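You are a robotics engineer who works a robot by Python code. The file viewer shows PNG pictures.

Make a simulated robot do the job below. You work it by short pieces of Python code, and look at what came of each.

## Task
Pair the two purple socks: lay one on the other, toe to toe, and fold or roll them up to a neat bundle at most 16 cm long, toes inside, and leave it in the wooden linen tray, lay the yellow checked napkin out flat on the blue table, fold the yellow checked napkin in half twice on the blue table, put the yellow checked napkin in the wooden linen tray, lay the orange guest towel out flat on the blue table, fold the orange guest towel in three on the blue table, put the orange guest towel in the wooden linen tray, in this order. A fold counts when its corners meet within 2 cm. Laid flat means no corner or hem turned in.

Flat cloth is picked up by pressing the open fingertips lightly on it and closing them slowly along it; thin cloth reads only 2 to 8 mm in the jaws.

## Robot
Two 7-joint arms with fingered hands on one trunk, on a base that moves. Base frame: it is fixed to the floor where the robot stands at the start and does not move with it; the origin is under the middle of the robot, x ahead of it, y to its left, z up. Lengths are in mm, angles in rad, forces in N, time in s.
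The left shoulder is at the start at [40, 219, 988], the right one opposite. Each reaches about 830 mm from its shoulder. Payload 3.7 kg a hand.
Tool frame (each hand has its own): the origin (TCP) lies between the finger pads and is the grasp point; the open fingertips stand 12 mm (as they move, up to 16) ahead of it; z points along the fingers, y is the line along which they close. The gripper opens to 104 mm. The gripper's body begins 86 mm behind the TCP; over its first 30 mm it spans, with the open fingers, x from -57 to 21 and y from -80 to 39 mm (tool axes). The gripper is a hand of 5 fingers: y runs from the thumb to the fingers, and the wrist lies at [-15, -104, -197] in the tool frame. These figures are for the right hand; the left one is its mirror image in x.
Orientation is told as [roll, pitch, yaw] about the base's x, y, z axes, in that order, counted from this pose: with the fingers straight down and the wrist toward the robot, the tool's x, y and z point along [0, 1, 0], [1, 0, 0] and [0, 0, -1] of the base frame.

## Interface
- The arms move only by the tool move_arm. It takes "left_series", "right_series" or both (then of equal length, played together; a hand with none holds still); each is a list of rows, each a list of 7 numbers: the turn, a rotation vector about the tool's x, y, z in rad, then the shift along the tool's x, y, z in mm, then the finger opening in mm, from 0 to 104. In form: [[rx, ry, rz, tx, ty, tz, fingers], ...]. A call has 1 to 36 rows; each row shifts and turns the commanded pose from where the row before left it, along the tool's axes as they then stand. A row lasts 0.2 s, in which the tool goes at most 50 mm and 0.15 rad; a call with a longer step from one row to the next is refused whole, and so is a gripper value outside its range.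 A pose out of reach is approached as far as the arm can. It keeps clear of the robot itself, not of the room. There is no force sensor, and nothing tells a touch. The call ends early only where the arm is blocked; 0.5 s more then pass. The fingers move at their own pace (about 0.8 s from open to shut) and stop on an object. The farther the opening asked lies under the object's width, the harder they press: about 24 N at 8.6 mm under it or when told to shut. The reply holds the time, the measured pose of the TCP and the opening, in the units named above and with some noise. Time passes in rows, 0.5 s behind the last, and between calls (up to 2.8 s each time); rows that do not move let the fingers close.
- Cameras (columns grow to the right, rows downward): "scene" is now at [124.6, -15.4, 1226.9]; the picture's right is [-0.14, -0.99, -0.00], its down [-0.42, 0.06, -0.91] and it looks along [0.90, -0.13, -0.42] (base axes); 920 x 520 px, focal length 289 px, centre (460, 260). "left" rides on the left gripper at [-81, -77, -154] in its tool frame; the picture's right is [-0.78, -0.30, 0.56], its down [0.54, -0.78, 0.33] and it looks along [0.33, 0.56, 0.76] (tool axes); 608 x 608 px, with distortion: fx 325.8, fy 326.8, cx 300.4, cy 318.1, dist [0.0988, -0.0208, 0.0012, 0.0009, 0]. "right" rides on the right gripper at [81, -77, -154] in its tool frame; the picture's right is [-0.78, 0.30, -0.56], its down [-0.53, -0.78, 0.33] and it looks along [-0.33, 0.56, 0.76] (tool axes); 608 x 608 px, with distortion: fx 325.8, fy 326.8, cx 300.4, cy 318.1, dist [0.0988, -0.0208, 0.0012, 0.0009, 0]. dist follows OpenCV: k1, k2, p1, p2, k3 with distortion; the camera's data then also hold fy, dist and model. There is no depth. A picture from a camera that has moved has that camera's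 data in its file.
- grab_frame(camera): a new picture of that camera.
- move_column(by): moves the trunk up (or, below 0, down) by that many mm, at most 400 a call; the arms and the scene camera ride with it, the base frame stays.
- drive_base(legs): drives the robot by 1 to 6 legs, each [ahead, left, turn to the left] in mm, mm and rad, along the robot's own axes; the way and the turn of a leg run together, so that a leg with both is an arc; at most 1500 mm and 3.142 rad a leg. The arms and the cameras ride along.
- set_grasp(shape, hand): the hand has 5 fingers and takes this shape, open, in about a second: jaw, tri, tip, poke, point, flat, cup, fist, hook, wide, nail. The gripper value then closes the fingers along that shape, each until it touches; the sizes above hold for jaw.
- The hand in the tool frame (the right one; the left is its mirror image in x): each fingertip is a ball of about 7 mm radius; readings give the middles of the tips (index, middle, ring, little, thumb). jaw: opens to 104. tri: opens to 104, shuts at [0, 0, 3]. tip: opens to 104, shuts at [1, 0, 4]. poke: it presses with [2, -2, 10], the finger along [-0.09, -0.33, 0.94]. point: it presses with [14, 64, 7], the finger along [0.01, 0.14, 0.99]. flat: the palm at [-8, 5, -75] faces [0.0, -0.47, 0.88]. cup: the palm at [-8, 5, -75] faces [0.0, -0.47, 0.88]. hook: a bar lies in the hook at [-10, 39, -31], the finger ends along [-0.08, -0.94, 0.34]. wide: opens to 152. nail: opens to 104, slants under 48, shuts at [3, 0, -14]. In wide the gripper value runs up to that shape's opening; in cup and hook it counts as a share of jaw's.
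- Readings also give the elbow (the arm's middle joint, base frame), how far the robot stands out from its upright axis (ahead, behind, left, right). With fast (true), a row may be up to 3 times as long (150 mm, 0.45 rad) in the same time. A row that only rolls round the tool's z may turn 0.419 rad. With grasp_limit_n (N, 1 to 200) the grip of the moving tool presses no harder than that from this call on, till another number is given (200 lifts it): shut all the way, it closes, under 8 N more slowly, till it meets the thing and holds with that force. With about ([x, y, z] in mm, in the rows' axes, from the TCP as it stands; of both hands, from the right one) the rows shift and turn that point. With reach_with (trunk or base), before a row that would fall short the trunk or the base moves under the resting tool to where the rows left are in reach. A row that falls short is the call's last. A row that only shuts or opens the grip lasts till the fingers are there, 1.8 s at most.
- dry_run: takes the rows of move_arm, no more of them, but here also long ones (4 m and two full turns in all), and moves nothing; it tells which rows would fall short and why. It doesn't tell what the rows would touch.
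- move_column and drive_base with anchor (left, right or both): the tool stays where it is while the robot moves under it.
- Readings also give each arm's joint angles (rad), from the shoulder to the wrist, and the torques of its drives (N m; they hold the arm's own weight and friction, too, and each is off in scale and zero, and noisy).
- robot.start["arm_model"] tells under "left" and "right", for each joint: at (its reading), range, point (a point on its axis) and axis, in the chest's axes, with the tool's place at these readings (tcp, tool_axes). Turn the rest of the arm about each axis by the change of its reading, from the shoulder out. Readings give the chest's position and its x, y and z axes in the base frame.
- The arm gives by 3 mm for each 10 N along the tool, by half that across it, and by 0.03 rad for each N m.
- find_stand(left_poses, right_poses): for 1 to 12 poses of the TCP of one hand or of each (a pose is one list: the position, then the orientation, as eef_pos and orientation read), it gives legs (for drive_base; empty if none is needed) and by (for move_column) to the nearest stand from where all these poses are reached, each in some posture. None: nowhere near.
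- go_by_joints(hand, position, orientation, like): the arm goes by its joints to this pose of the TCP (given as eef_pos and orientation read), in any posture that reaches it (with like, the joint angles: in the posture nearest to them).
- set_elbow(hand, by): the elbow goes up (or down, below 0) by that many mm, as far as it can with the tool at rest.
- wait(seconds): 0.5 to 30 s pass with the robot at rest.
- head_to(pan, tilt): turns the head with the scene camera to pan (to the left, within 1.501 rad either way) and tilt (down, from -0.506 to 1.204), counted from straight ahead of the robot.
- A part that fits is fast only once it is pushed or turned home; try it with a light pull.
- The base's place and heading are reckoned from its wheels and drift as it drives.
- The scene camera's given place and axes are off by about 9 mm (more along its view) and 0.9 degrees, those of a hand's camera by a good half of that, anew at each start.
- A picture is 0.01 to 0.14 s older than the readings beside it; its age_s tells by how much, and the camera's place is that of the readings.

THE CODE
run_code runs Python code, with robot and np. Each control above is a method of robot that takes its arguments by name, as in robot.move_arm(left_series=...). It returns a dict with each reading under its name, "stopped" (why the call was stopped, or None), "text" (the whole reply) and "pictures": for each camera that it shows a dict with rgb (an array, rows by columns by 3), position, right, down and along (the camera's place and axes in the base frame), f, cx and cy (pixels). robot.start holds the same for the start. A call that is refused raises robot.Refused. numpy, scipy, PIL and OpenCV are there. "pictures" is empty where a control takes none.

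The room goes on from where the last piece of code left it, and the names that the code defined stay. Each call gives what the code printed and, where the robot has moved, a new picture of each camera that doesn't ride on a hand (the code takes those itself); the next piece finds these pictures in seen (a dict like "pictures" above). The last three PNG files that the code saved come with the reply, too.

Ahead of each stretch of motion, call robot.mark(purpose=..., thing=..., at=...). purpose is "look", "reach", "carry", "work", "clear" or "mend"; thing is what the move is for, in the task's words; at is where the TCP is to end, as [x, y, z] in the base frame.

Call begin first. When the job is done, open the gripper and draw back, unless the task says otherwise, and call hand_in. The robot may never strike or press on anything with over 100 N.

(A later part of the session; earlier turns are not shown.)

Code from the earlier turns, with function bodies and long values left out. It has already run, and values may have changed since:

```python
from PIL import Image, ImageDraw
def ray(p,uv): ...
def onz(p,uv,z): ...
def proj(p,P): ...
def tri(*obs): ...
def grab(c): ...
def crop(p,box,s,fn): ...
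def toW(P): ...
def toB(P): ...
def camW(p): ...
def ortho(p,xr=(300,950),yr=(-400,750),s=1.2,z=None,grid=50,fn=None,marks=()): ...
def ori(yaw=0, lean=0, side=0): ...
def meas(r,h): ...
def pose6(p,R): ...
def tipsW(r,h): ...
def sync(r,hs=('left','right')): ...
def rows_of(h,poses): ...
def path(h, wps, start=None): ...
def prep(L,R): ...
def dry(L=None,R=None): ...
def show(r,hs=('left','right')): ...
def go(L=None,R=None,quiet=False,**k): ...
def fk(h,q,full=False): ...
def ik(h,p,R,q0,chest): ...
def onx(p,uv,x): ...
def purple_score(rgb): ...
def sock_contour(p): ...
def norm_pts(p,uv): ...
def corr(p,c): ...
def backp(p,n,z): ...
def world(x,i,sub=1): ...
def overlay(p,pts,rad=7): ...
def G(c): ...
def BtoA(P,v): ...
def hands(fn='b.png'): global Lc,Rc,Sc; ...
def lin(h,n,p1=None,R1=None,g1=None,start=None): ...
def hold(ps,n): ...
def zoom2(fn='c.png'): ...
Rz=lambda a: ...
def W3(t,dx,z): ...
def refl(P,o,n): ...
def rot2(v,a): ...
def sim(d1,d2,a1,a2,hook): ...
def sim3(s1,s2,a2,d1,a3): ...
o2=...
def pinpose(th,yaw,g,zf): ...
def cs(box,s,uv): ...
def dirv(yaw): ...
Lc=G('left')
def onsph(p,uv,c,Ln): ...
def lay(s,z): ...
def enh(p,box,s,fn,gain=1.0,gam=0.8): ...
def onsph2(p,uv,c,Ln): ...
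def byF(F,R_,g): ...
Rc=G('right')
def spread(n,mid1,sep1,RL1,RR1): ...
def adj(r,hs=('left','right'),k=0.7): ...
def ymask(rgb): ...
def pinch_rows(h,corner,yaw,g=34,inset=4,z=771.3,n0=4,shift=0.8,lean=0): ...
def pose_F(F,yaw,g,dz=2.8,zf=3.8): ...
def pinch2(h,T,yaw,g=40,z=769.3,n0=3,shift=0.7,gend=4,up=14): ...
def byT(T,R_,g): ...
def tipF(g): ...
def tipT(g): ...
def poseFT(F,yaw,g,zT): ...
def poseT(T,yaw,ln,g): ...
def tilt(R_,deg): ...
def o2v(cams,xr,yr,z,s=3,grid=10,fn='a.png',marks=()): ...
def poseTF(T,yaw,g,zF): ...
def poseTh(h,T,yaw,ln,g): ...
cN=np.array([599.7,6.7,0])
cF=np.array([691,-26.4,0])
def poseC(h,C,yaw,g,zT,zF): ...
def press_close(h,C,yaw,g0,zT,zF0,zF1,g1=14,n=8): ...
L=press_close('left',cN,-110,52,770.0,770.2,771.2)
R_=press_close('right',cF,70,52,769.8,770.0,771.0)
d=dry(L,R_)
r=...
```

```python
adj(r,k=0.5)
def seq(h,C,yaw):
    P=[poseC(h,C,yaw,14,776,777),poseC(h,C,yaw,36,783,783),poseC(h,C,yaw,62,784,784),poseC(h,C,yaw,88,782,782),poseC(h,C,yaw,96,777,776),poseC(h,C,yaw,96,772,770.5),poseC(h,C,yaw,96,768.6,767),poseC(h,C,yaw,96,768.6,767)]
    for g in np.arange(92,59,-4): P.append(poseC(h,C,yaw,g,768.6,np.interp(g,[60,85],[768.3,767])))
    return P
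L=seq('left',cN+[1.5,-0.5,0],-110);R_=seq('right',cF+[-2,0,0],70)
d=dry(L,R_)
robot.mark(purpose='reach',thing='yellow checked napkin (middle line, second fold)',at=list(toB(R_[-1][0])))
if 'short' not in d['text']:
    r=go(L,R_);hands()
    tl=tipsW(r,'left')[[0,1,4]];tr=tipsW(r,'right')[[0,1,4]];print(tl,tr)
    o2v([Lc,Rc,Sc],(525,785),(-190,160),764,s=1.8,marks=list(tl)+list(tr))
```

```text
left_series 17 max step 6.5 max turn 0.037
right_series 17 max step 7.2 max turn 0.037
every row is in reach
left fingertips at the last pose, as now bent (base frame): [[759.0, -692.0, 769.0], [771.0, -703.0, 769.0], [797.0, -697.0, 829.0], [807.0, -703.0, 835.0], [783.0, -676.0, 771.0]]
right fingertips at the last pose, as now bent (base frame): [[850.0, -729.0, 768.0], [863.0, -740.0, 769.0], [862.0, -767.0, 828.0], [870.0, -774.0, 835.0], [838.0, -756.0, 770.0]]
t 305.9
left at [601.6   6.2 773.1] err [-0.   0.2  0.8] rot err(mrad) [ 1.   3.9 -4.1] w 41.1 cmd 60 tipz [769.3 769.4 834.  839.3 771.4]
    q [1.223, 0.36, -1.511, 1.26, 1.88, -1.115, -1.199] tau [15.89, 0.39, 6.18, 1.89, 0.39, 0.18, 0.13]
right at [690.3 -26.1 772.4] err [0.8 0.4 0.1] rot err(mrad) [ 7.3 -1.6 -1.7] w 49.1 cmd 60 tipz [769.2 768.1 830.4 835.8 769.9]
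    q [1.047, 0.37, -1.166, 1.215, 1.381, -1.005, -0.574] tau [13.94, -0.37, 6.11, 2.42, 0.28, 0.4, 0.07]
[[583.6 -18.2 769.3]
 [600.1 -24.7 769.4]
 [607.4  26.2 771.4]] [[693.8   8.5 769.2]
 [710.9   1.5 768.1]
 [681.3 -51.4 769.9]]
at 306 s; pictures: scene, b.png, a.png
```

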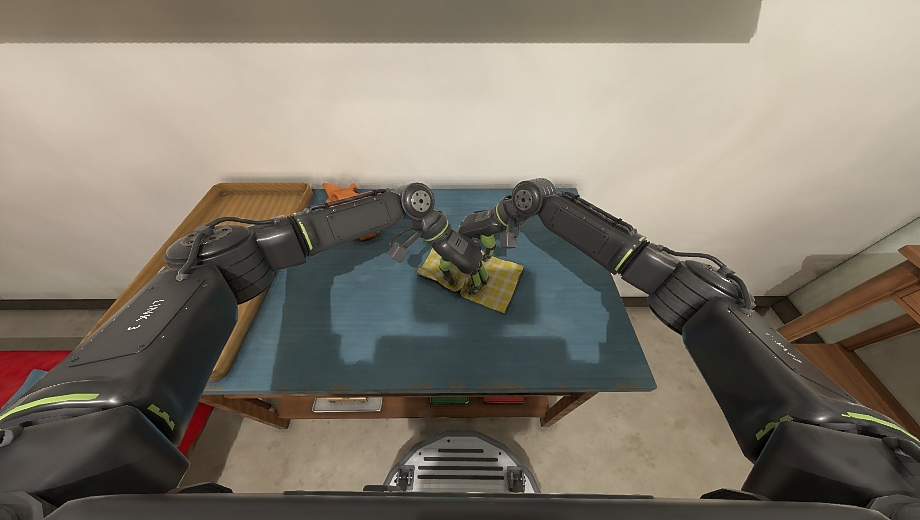

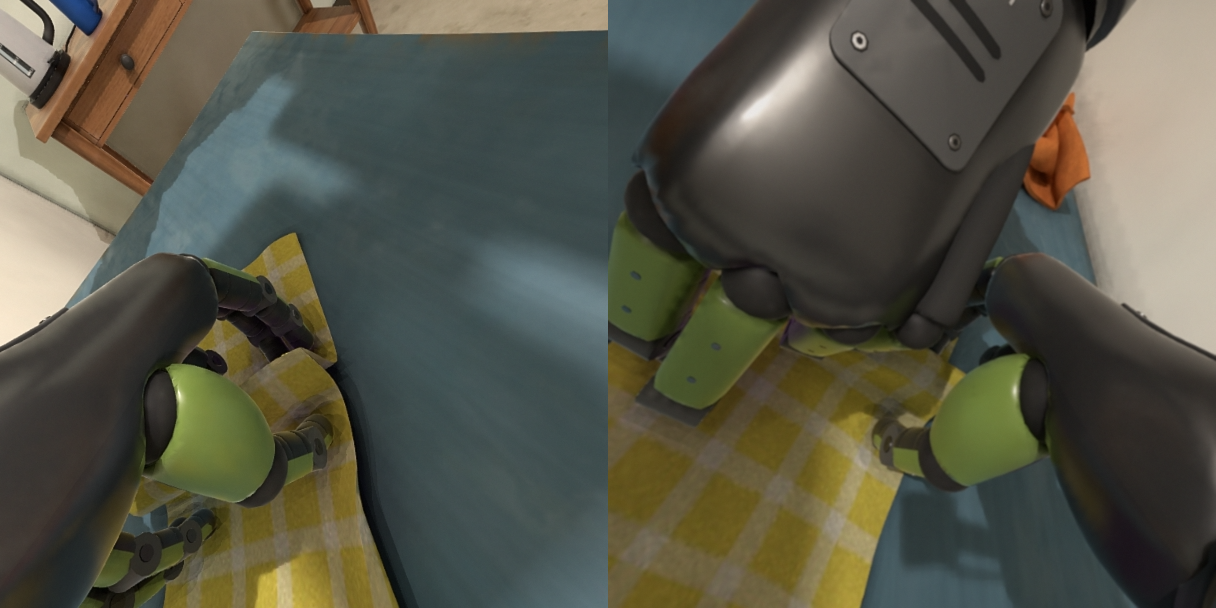

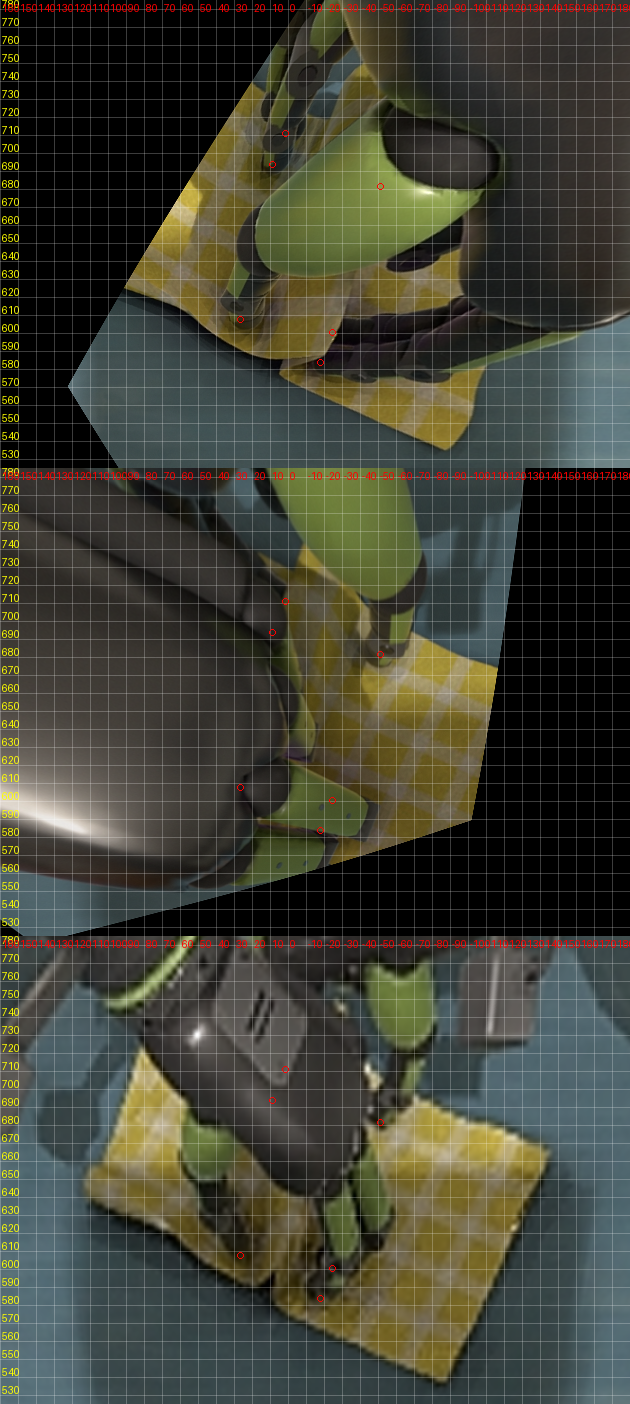

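```python
def seq(h,C,yaw):
    return [poseC(h,C,yaw,g,zt,zf) for g,zt,zf in [(46,769,768.8),(40,769.2,769.2),(34,769.4,769.6),(28,769.6,770),(22,769.8,770.4),(16,770,770.6),(10,770.2,770.8),(0,770.4,771),(0,770.4,771),(0,770.4,771)]]
L=seq('left',cN+[1.5,-0.5,0],-110);R_=seq('right',cF+[-2,0,0],70)
r=go(L,R_,grasp_limit_n=14);hands()
tl=tipsW(r,'left')[[0,1,4]];tr=tipsW(r,'right')[[0,1,4]];print(tl,tr)
o2v([Lc,Rc,Sc],(525,785),(-190,160),764,s=1.8,marks=list(tl)+list(tr))
ortho(Sc,xr=(520,780),yr=(-150,140),s=3.5,z=764,fn='c.png',grid=10,marks=[meas(r,'left')[0],meas(r,'right')[0]])
```

```text
t 310.4
left at [602.2   4.3 775.1] err [ 0.4 -1.8  0.5] rot err(mrad) [-0.2 -3.1 -4. ] w 3.8 cmd 0 tipz [771.8 772.9 841.1 846.2 773.7]
    q [1.204, 0.374, -1.482, 1.255, 1.908, -1.117, -1.239] tau [14.54, 1.01, 5.71, 2.04, 0.35, -0.12, 0.16]
right at [690.6 -26.8 776.8] err [ 1.2 -0.   2.2] rot err(mrad) [ 1.9 -3.9  0.1] w 6.7 cmd 0 tipz [773.4 773.9 842.2 846.8 775.8]
    q [1.026, 0.393, -1.145, 1.241, 1.396, -0.976, -0.593] tau [13.42, 1.11, 6.09, 2.14, -0.02, 0.49, -0.04]
[[591.5   0.  771.8]
 [606.7  -4.8 772.9]
 [603.7  11.5 773.7]] [[685.4 -15.5 773.4]
 [701.8 -20.7 773.9]
 [688.3 -31.8 775.8]]
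at 311 s; pictures: scene, b.png, a.png, c.png
```

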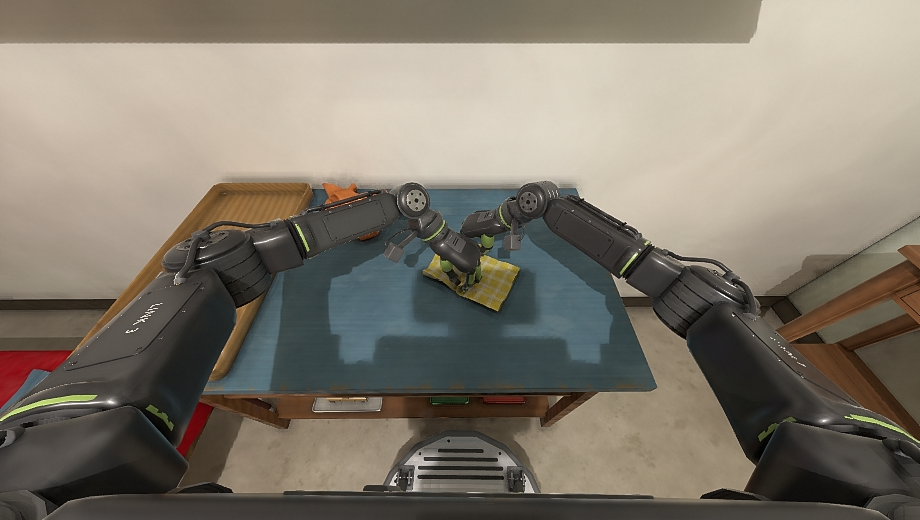

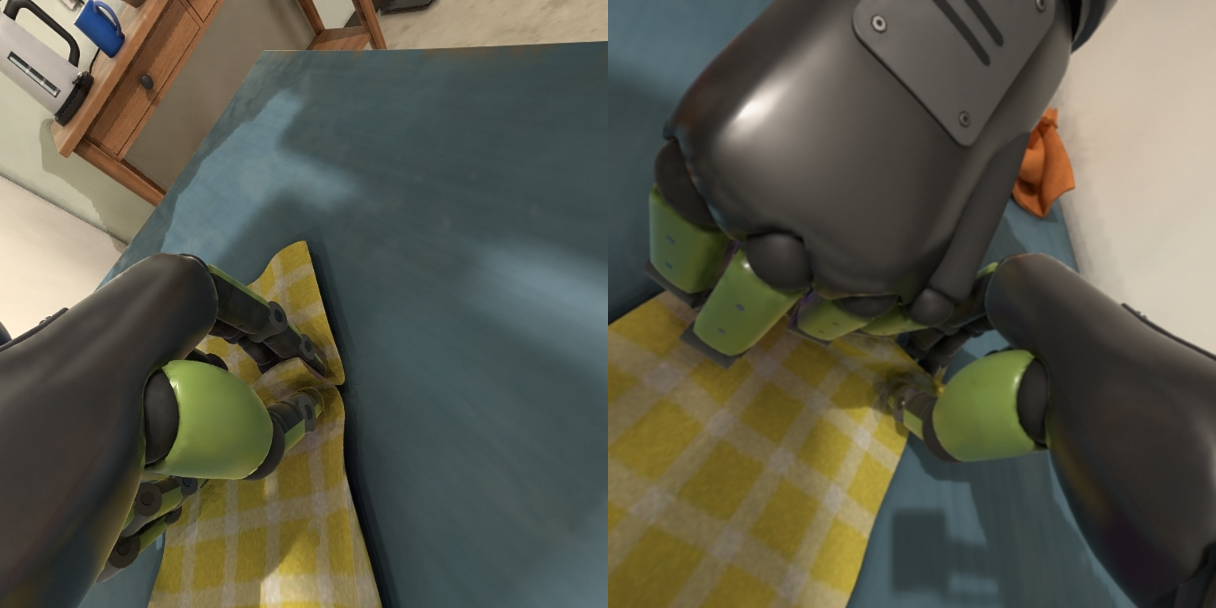

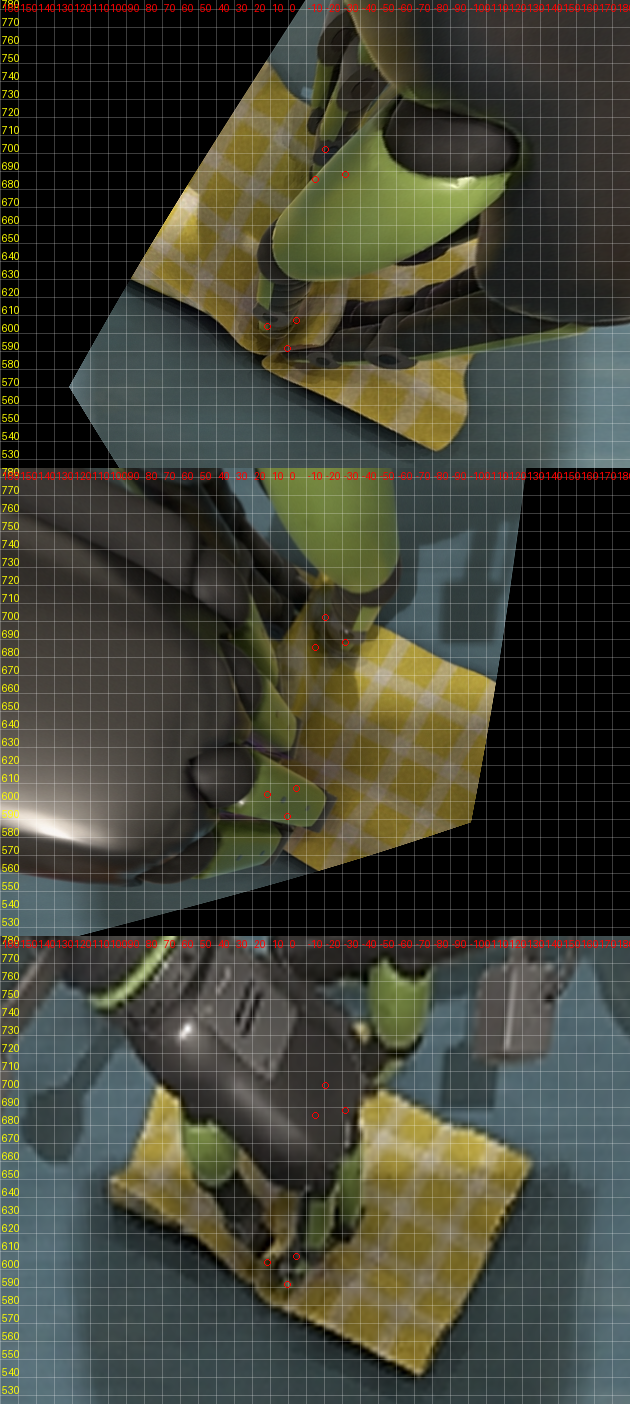

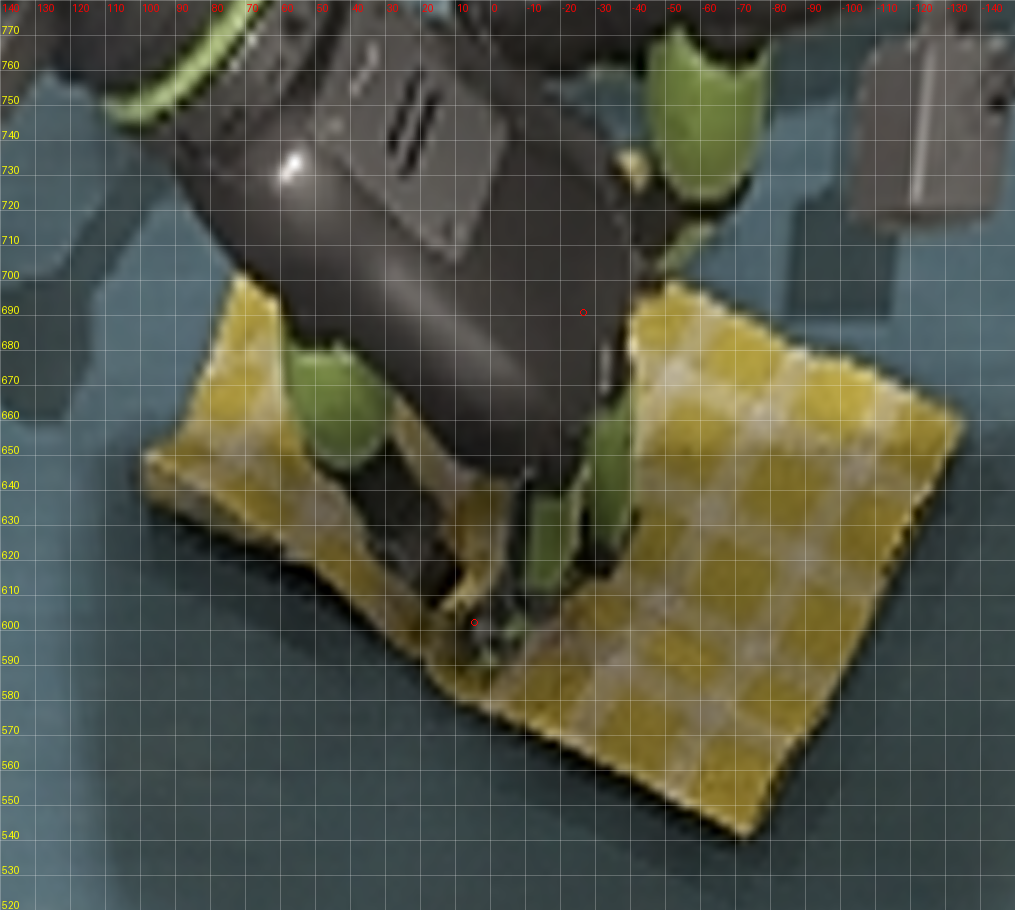

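```python
F=np.array([693.3,-18.3,769.6])
R_=[poseFT(F,70,g,z) for g,z in [(12,772),(22,777),(32,779),(36,775),(36,770),(36,767.3),(36,767.3),(32,767.3),(28,767.3),(24,767.4),(20,767.5),(16,767.6)]]
d=dry(R=R_)
robot.mark(purpose='mend',thing='yellow checked napkin (even out the ridge)',at=list(toB(R_[-1][0])))
if 'short' not in d['text']:
    r=go(R=R_);hands()
    tl=tipsW(r,'left')[[0,1,4]];tr=tipsW(r,'right')[[0,1,4]];print(tl,tr)
    ortho(Sc,xr=(520,780),yr=(-150,140),s=3.5,z=764,fn='c.png',grid=10,marks=[meas(r,'left')[0],meas(r,'right')[0]])
```

```text
right_series 12 max step 5.0 max turn 0.118
every row is in reach
right fingertips at the last pose, as now bent (base frame): [[843.0, -738.0, 770.0], [856.0, -749.0, 771.0], [857.0, -775.0, 839.0], [865.0, -784.0, 843.0], [839.0, -756.0, 772.0]]
t 313.6
right at [689.5 -32.3 772.7] err [1.  0.5 0.3] rot err(mrad) [-0.1 -2.1 -1.9] w 15.5 cmd 16 tipz [770.9 770.3 827.8 834.  769.4]
    q [1.0, 0.422, -1.133, 1.257, 1.433, -0.937, -0.637] tau [13.71, 0.53, 6.56, 2.7, 0.32, 0.54, 0.05]
[[591.3   0.5 771.6]
 [607.2  -4.3 771.5]
 [603.3  11.1 773.1]] [[686.7 -16.3 770.9]
 [702.9 -22.8 770.3]
 [686.5 -41.4 769.4]]
at 314 s; pictures: scene, b.png, c.png
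```

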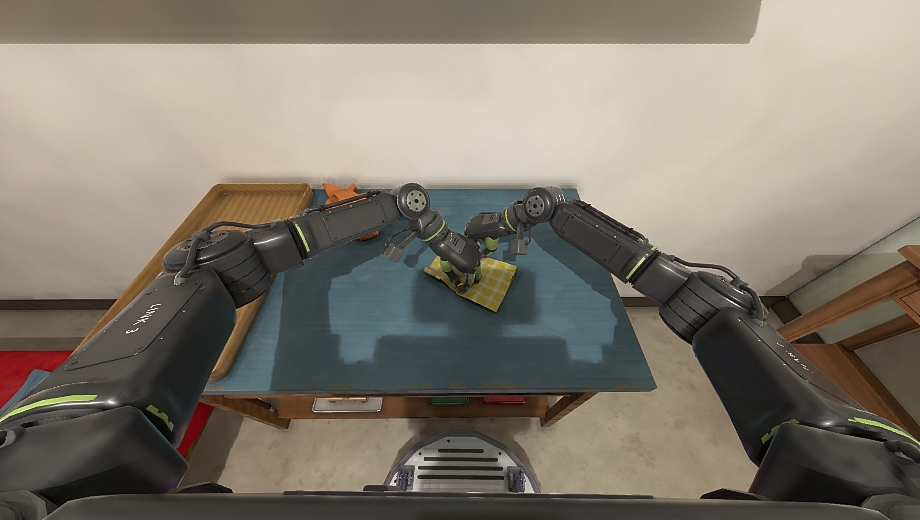

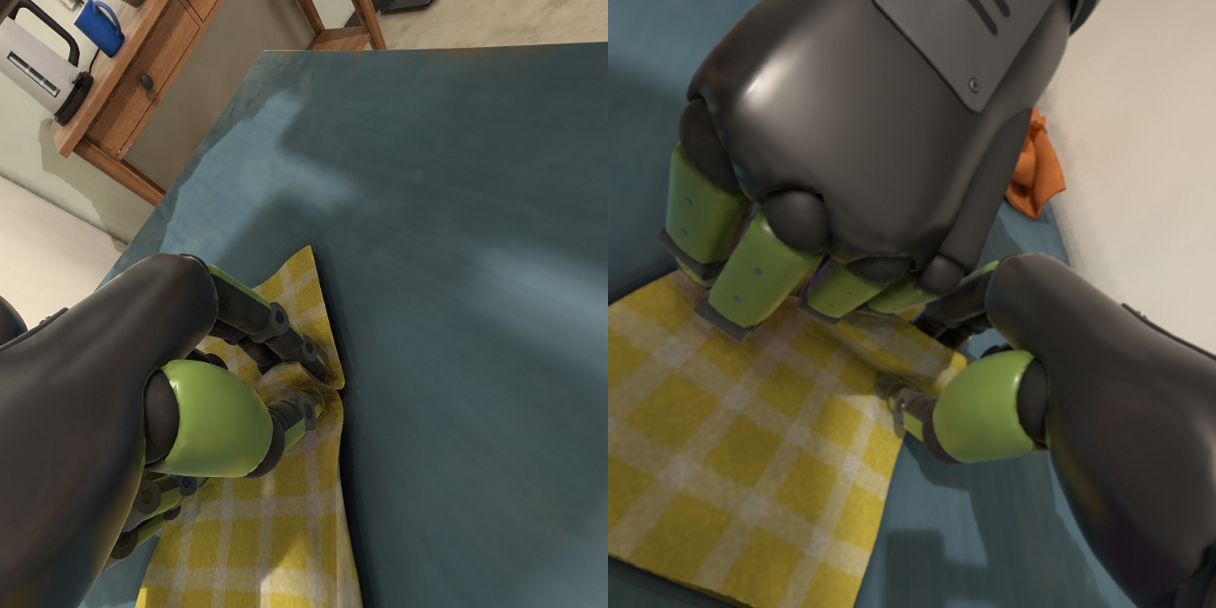

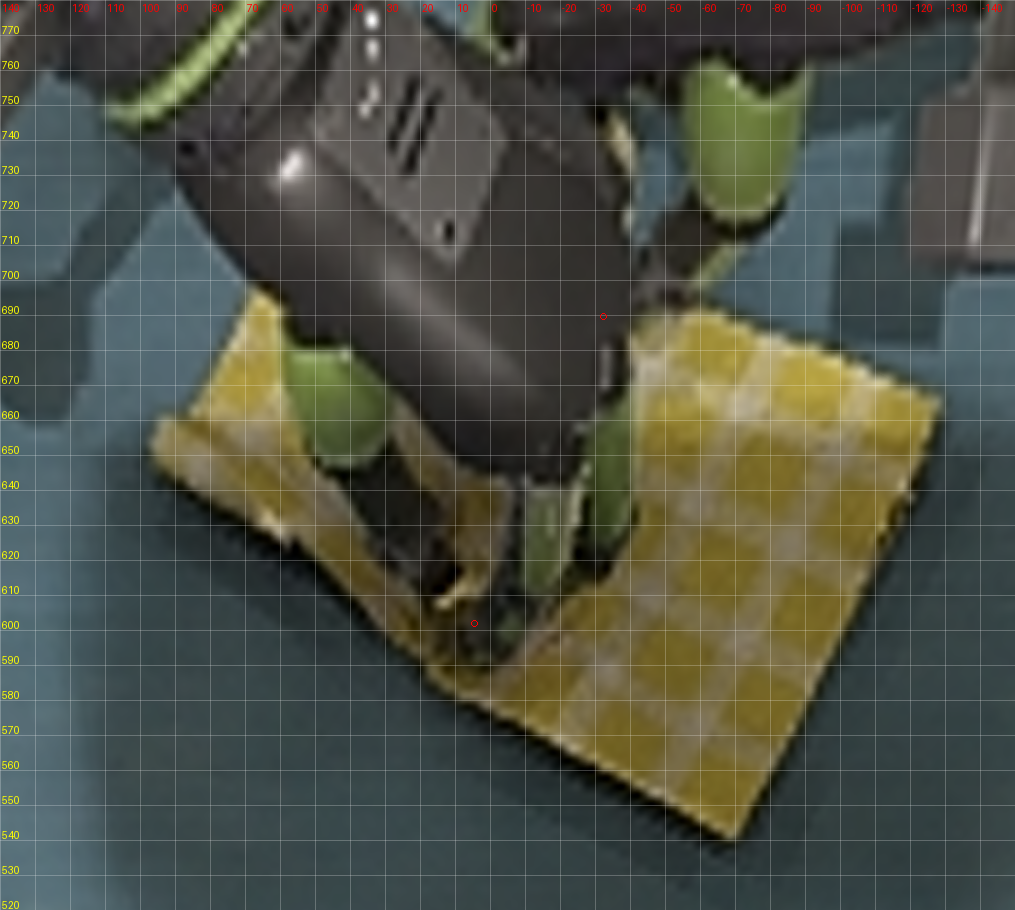

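```python
o2([Lc,Rc],(530,760),(-140,110),764,s=3,grid=10,marks=list(tl)+list(tr))
```

```text
at 314 s; pictures: a.png
```

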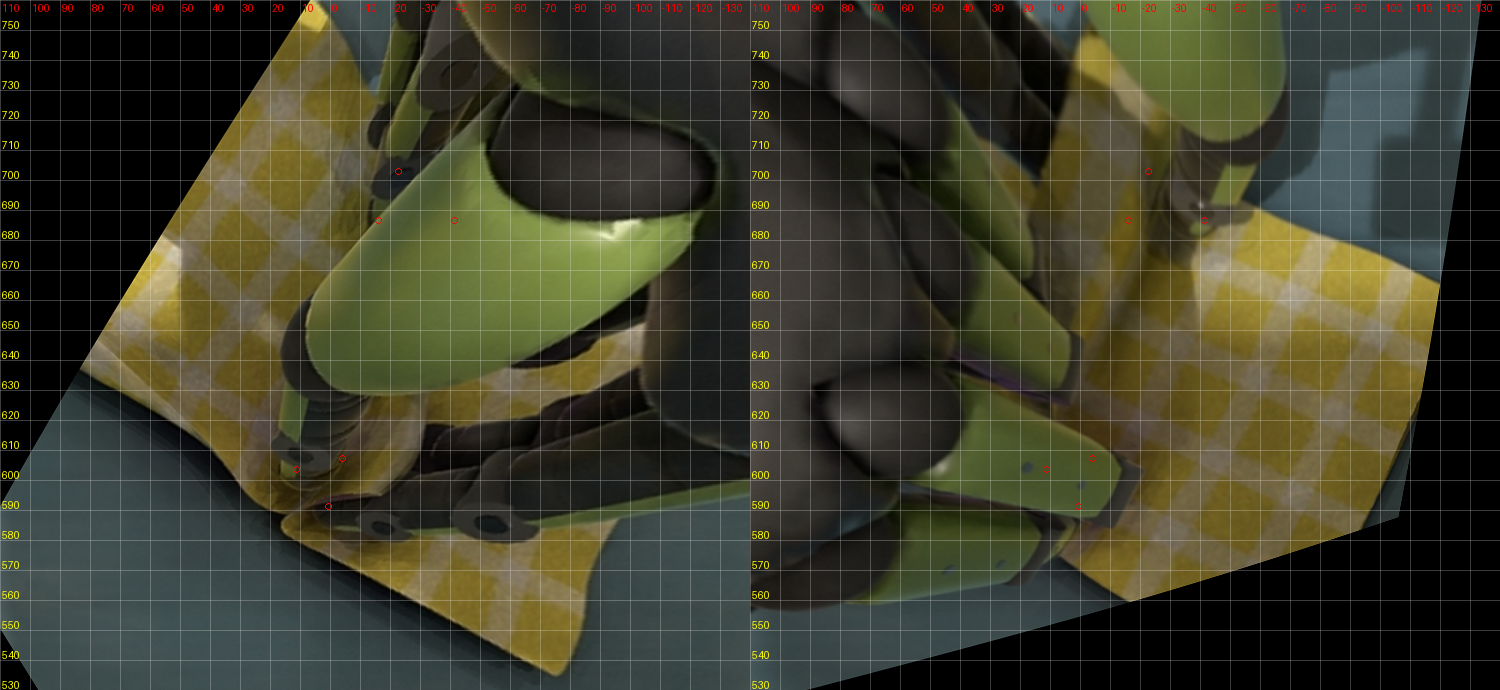

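```python
F=np.array([694.2,-19.3,768.2])
R_=[poseFT(F,70,g,z) for g,z in [(16,769),(20,773),(26,776),(30,773),(30,769.5),(30,766.8),(30,766.8),(26,766.8),(22,766.9),(18,767),(14,767.2),(10,767.5),(6,768)]]
d=dry(R=R_)
if 'short' not in d['text']:
    r=go(R=R_);hands()
    tl=tipsW(r,'left')[[0,1,4]];tr=tipsW(r,'right')[[0,1,4]];print(tl,tr)
    ortho(Sc,xr=(520,780),yr=(-150,140),s=3.5,z=764,fn='c.png',grid=10,marks=[meas(r,'left')[0],meas(r,'right')[0]])
    o2([Lc,Rc],(530,760),(-140,110),764,s=3,grid=10,marks=list(tl)+list(tr))
```

```text
right_series 13 max step 3.0 max turn 0.113
every row is in reach
right fingertips at the last pose, as now bent (base frame): [[851.0, -732.0, 769.0], [863.0, -744.0, 770.0], [862.0, -771.0, 834.0], [870.0, -779.0, 840.0], [843.0, -754.0, 771.0]]
t 317.2
right at [692.1 -28.  774.1] err [0.9 0.9 2.1] rot err(mrad) [ 5.6 -5.2  0.2] w 11.0 cmd 6 tipz [771.1 772.3 839.6 844.  774. ]
    q [1.047, 0.387, -1.173, 1.216, 1.414, -0.974, -0.597] tau [13.08, 0.57, 6.09, 2.62, 0.17, 0.53, -0.03]
[[591.2   0.6 771.7]
 [607.1  -4.2 771.6]
 [603.3  11.1 773.2]] [[687.7 -15.6 771.1]
 [704.2 -21.1 772.3]
 [689.4 -32.4 774. ]]
at 317 s; pictures: scene, b.png, c.png, a.png
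```

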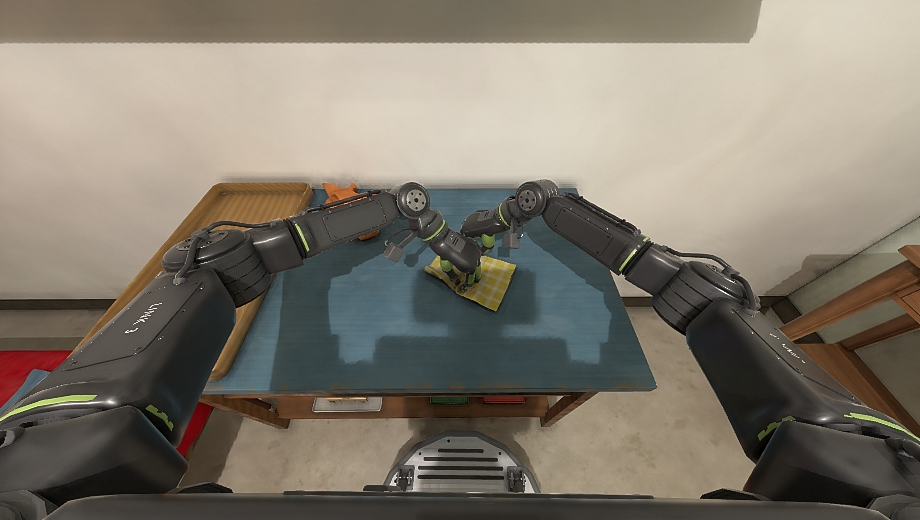

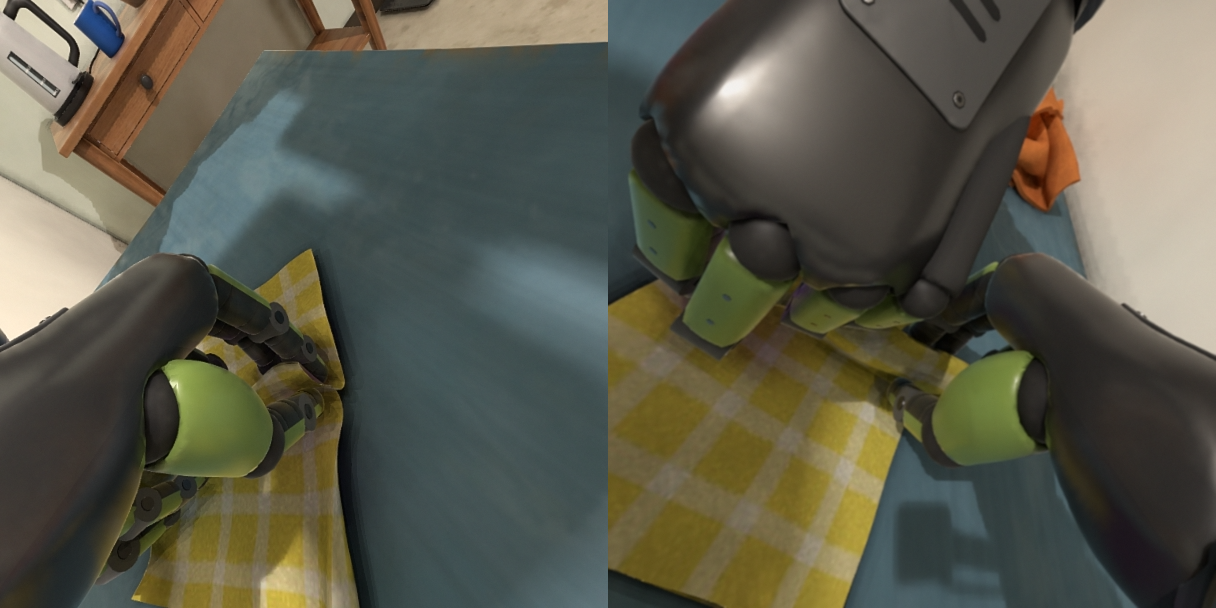

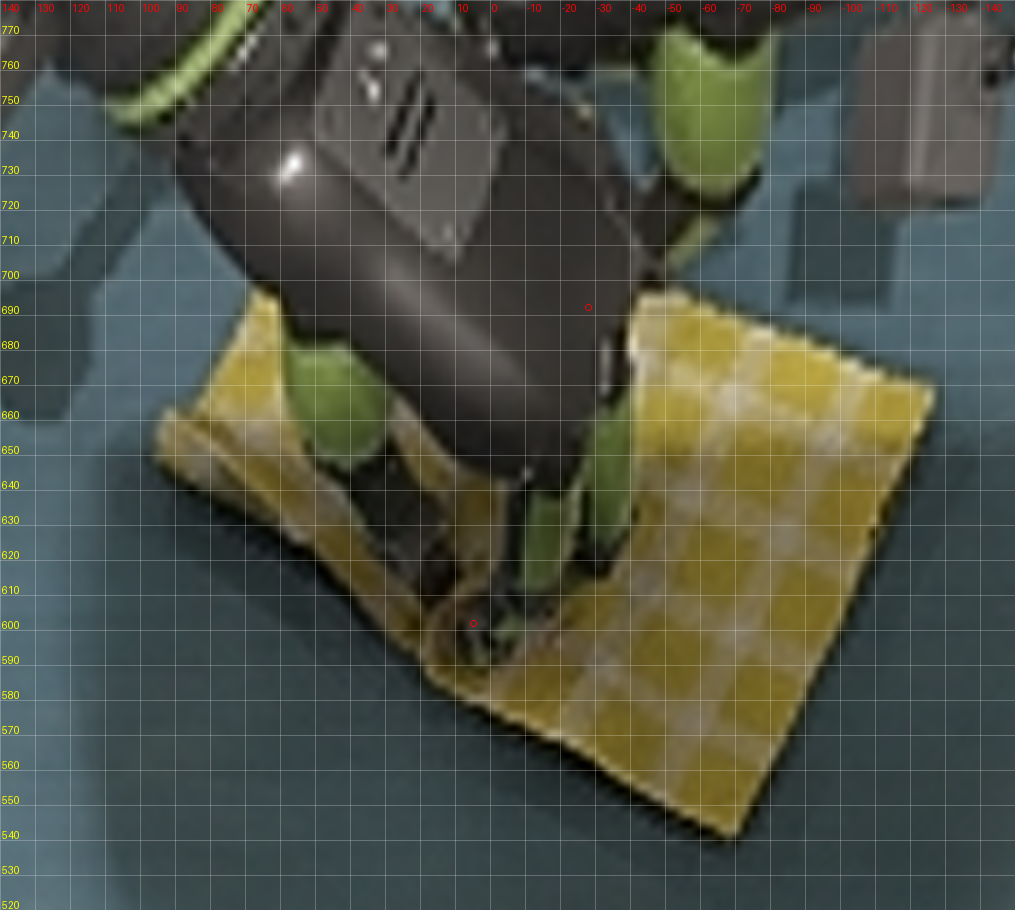

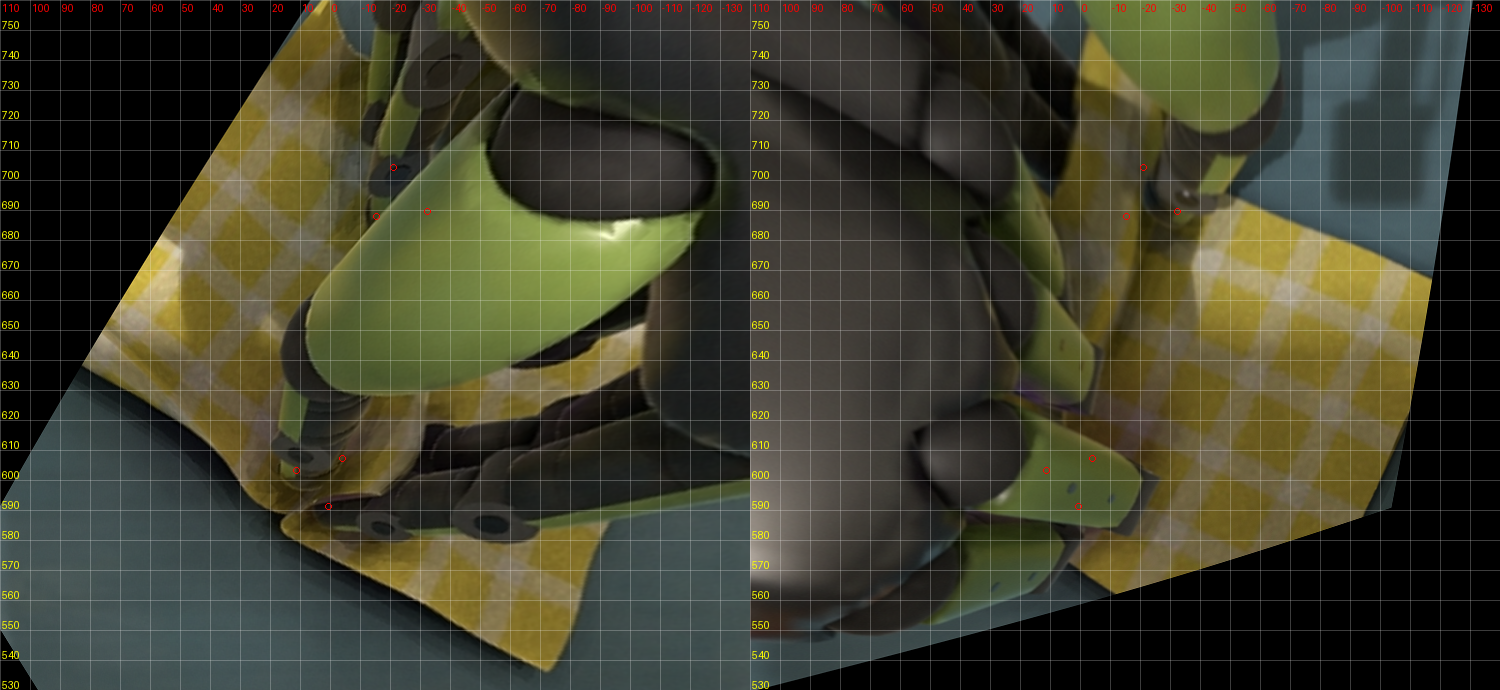

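```python
enh(Lc,(110,440,380,608),4,'a.png',gain=1.4)
LF=onz(Lc,(133,603),765);print('left far',LF)
RN=tri((Lc,(311,249)),(Sc,(498,312)));print('right near',RN)
LN=onz(Sc,(425.5,270.5),766);RF=onz(Sc,(516.5,263.5),770);print(LN,RF)
pN=meas(r,'left')[0];pF=meas(r,'right')[0];a=(pF-pN)[:2];a/=np.linalg.norm(a);n=np.array([-a[1],a[0]])
for nm,p in [('LF',LF),('RF',RF),('LN',LN),('RN',RN[0])]: print(nm,((p-pN)[:2]@a).round(1),((p-pN)[:2]@n).round(1))
Image.fromarray(Sc['rgb']).crop((405,235,535,325)).resize((1300,900),Image.BICUBIC).save('c.png')
```

```text
left far [760.2   3.9 765. ]
right near (array([537.1, -73.9, 763.2]), [1.3, 1.3])
[646.3  91.3 766. ] [ 666.8 -128.3  770. ]
LF 149.0 53.2
RF 106.2 -102.9
LN 12.1 96.6
RN -34.3 -95.9
at 317 s; pictures: a.png, c.png
```

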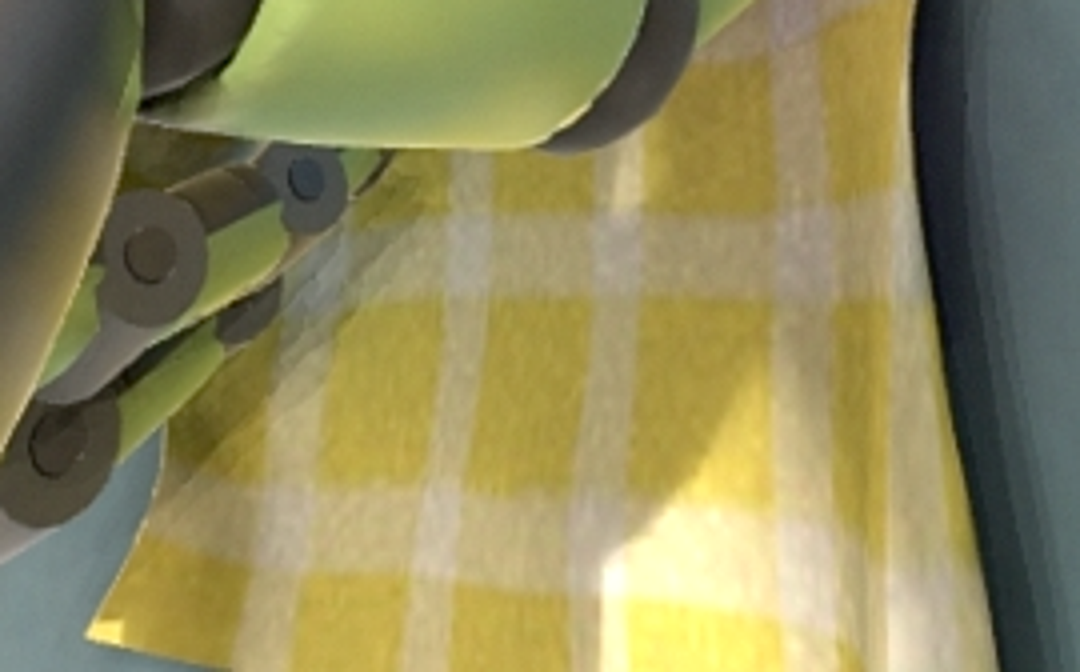

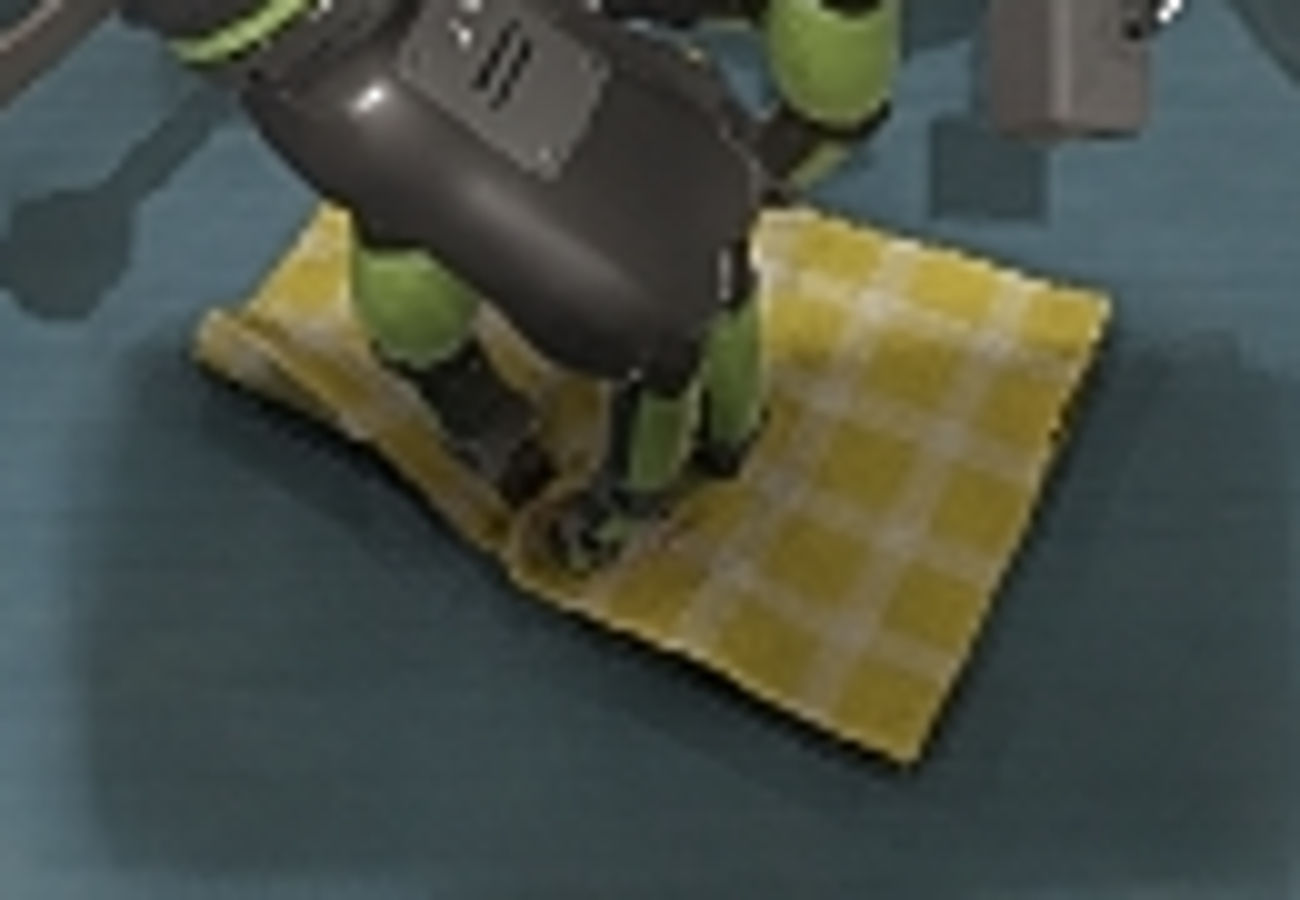

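```python
im=ortho(Lc,xr=(570,780),yr=(-40,100),s=5,z=765,grid=0,fn=None)
im=np.clip(im*1.4,0,255).astype(np.uint8);I=Image.fromarray(im);dd=ImageDraw.Draw(I)
for k in range(0,120,20):
    p0=pN[:2]+k*n-20*a;p1=pN[:2]+k*n+160*a
    dd.line([((100-p[1])*5,(780-p[0])*5) for p in (p0,p1)],fill=(255,0,0))
I.save('a.png')
for uv in [(133,599),(167,607),(150,548),(310,503),(225,503),(310,580),(218,573),(183,573)]:
    p=onz(Lc,uv,765);print(uv,p,((p-pN)[:2]@a).round(1),((p-pN)[:2]@n).round(1))
for uv in [(430,265.5),(438,255.5)]:
    p=onz(Sc,uv,764);print(uv,p,((p-pN)[:2]@a).round(1),((p-pN)[:2]@n).round(1))
print(Lc['position'])
```

```text
(133, 599) [759.8   2.2 765. ] 149.2 51.5
(167, 607) [735.6  21.7 765. ] 119.8 61.6
(150, 548) [739.8 -11.7 765. ] 135.1 31.6
(310, 503) [634.   43.5 765. ] 16.9 47.5
(225, 503) [678.8   8.2 765. ] 71.0 29.6
(310, 580) [651.9  64.5 765. ] 26.6 73.3
(218, 573) [697.5  31.3 765. ] 80.7 57.6
(183, 573) [719.6  16.1 765. ] 106.7 50.9
(430, 265.5) [662.9  81.9 764. ] 31.0 93.4
(438, 255.5) [694.6  64.1 764. ] 66.9 87.5
[551.5 100.7 917.8]
at 317 s; pictures: a.png
```

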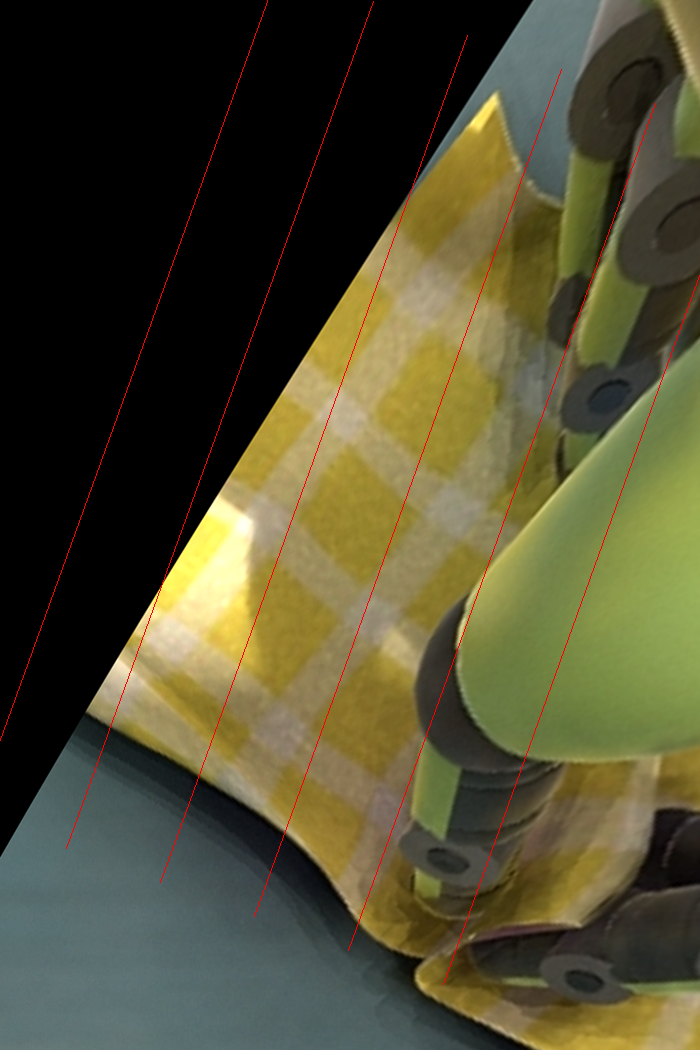

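```python
pN=np.array([602.2,4.3,0]);av=dirv(-20);nv=dirv(70)
def AN(a_,n_,z): return pN+a_*av+n_*nv+[0,0,z]
def toAN(p): return np.round([(p-pN)[:2]@av[:2],(p-pN)[:2]@nv[:2],p[2]],1)
R_=path('right',[(2,)+poseC('right',AN(95,0,0),70,30,779,779),(3,)+poseC('right',AN(108,2,0),70,66,790,788),(3,)+poseFT(AN(130,44,785),70,76,795)])
d=dry(R=R_)
robot.mark(purpose='mend',thing='yellow checked napkin (far left corner pulled in)',at=list(toB(R_[-1][0])))
if 'short' not in d['text']:
    r=go(R=R_);hands()
    tl=tipsW(r,'left')[[0,1,4]];tr=tipsW(r,'right')[[0,1,4]];print(tl,tr)
    ortho(Sc,xr=(520,780),yr=(-150,140),s=3.5,z=764,fn='c.png',grid=10,marks=[meas(r,'left')[0],meas(r,'right')[0]])
    o2([Lc,Rc],(530,780),(-140,110),764,s=3,grid=10,marks=list(tl)+list(tr))
```

```text
right_series 8 max step 8.8 max turn 0.029
every row is in reach
right fingertips at the last pose, as now bent (base frame): [[875.0, -758.0, 791.0], [889.0, -768.0, 792.0], [896.0, -784.0, 860.0], [906.0, -792.0, 865.0], [872.0, -774.0, 795.0]]
t 319.2
right at [725.6 -39.9 795.4] err [0.9 0.7 1.6] rot err(mrad) [ 6.7 -3.5 -4.6] w 77.5 cmd 76.0 tipz [786.7 786.6 850.6 858.3 797.6]
    q [1.176, 0.271, -1.19, 0.984, 1.424, -1.124, -0.651] tau [15.21, 0.47, 6.35, 3.08, 0.23, 0.45, 0.05]
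[[591.4   0.8 771.6]
 [607.3  -4.  771.5]
 [603.5  11.3 773.1]] [[732.9   5.6 786.7]
 [749.3  -1.1 786.6]
 [709.2 -83.6 797.6]]
at 319 s; pictures: scene, b.png, c.png, a.png
```

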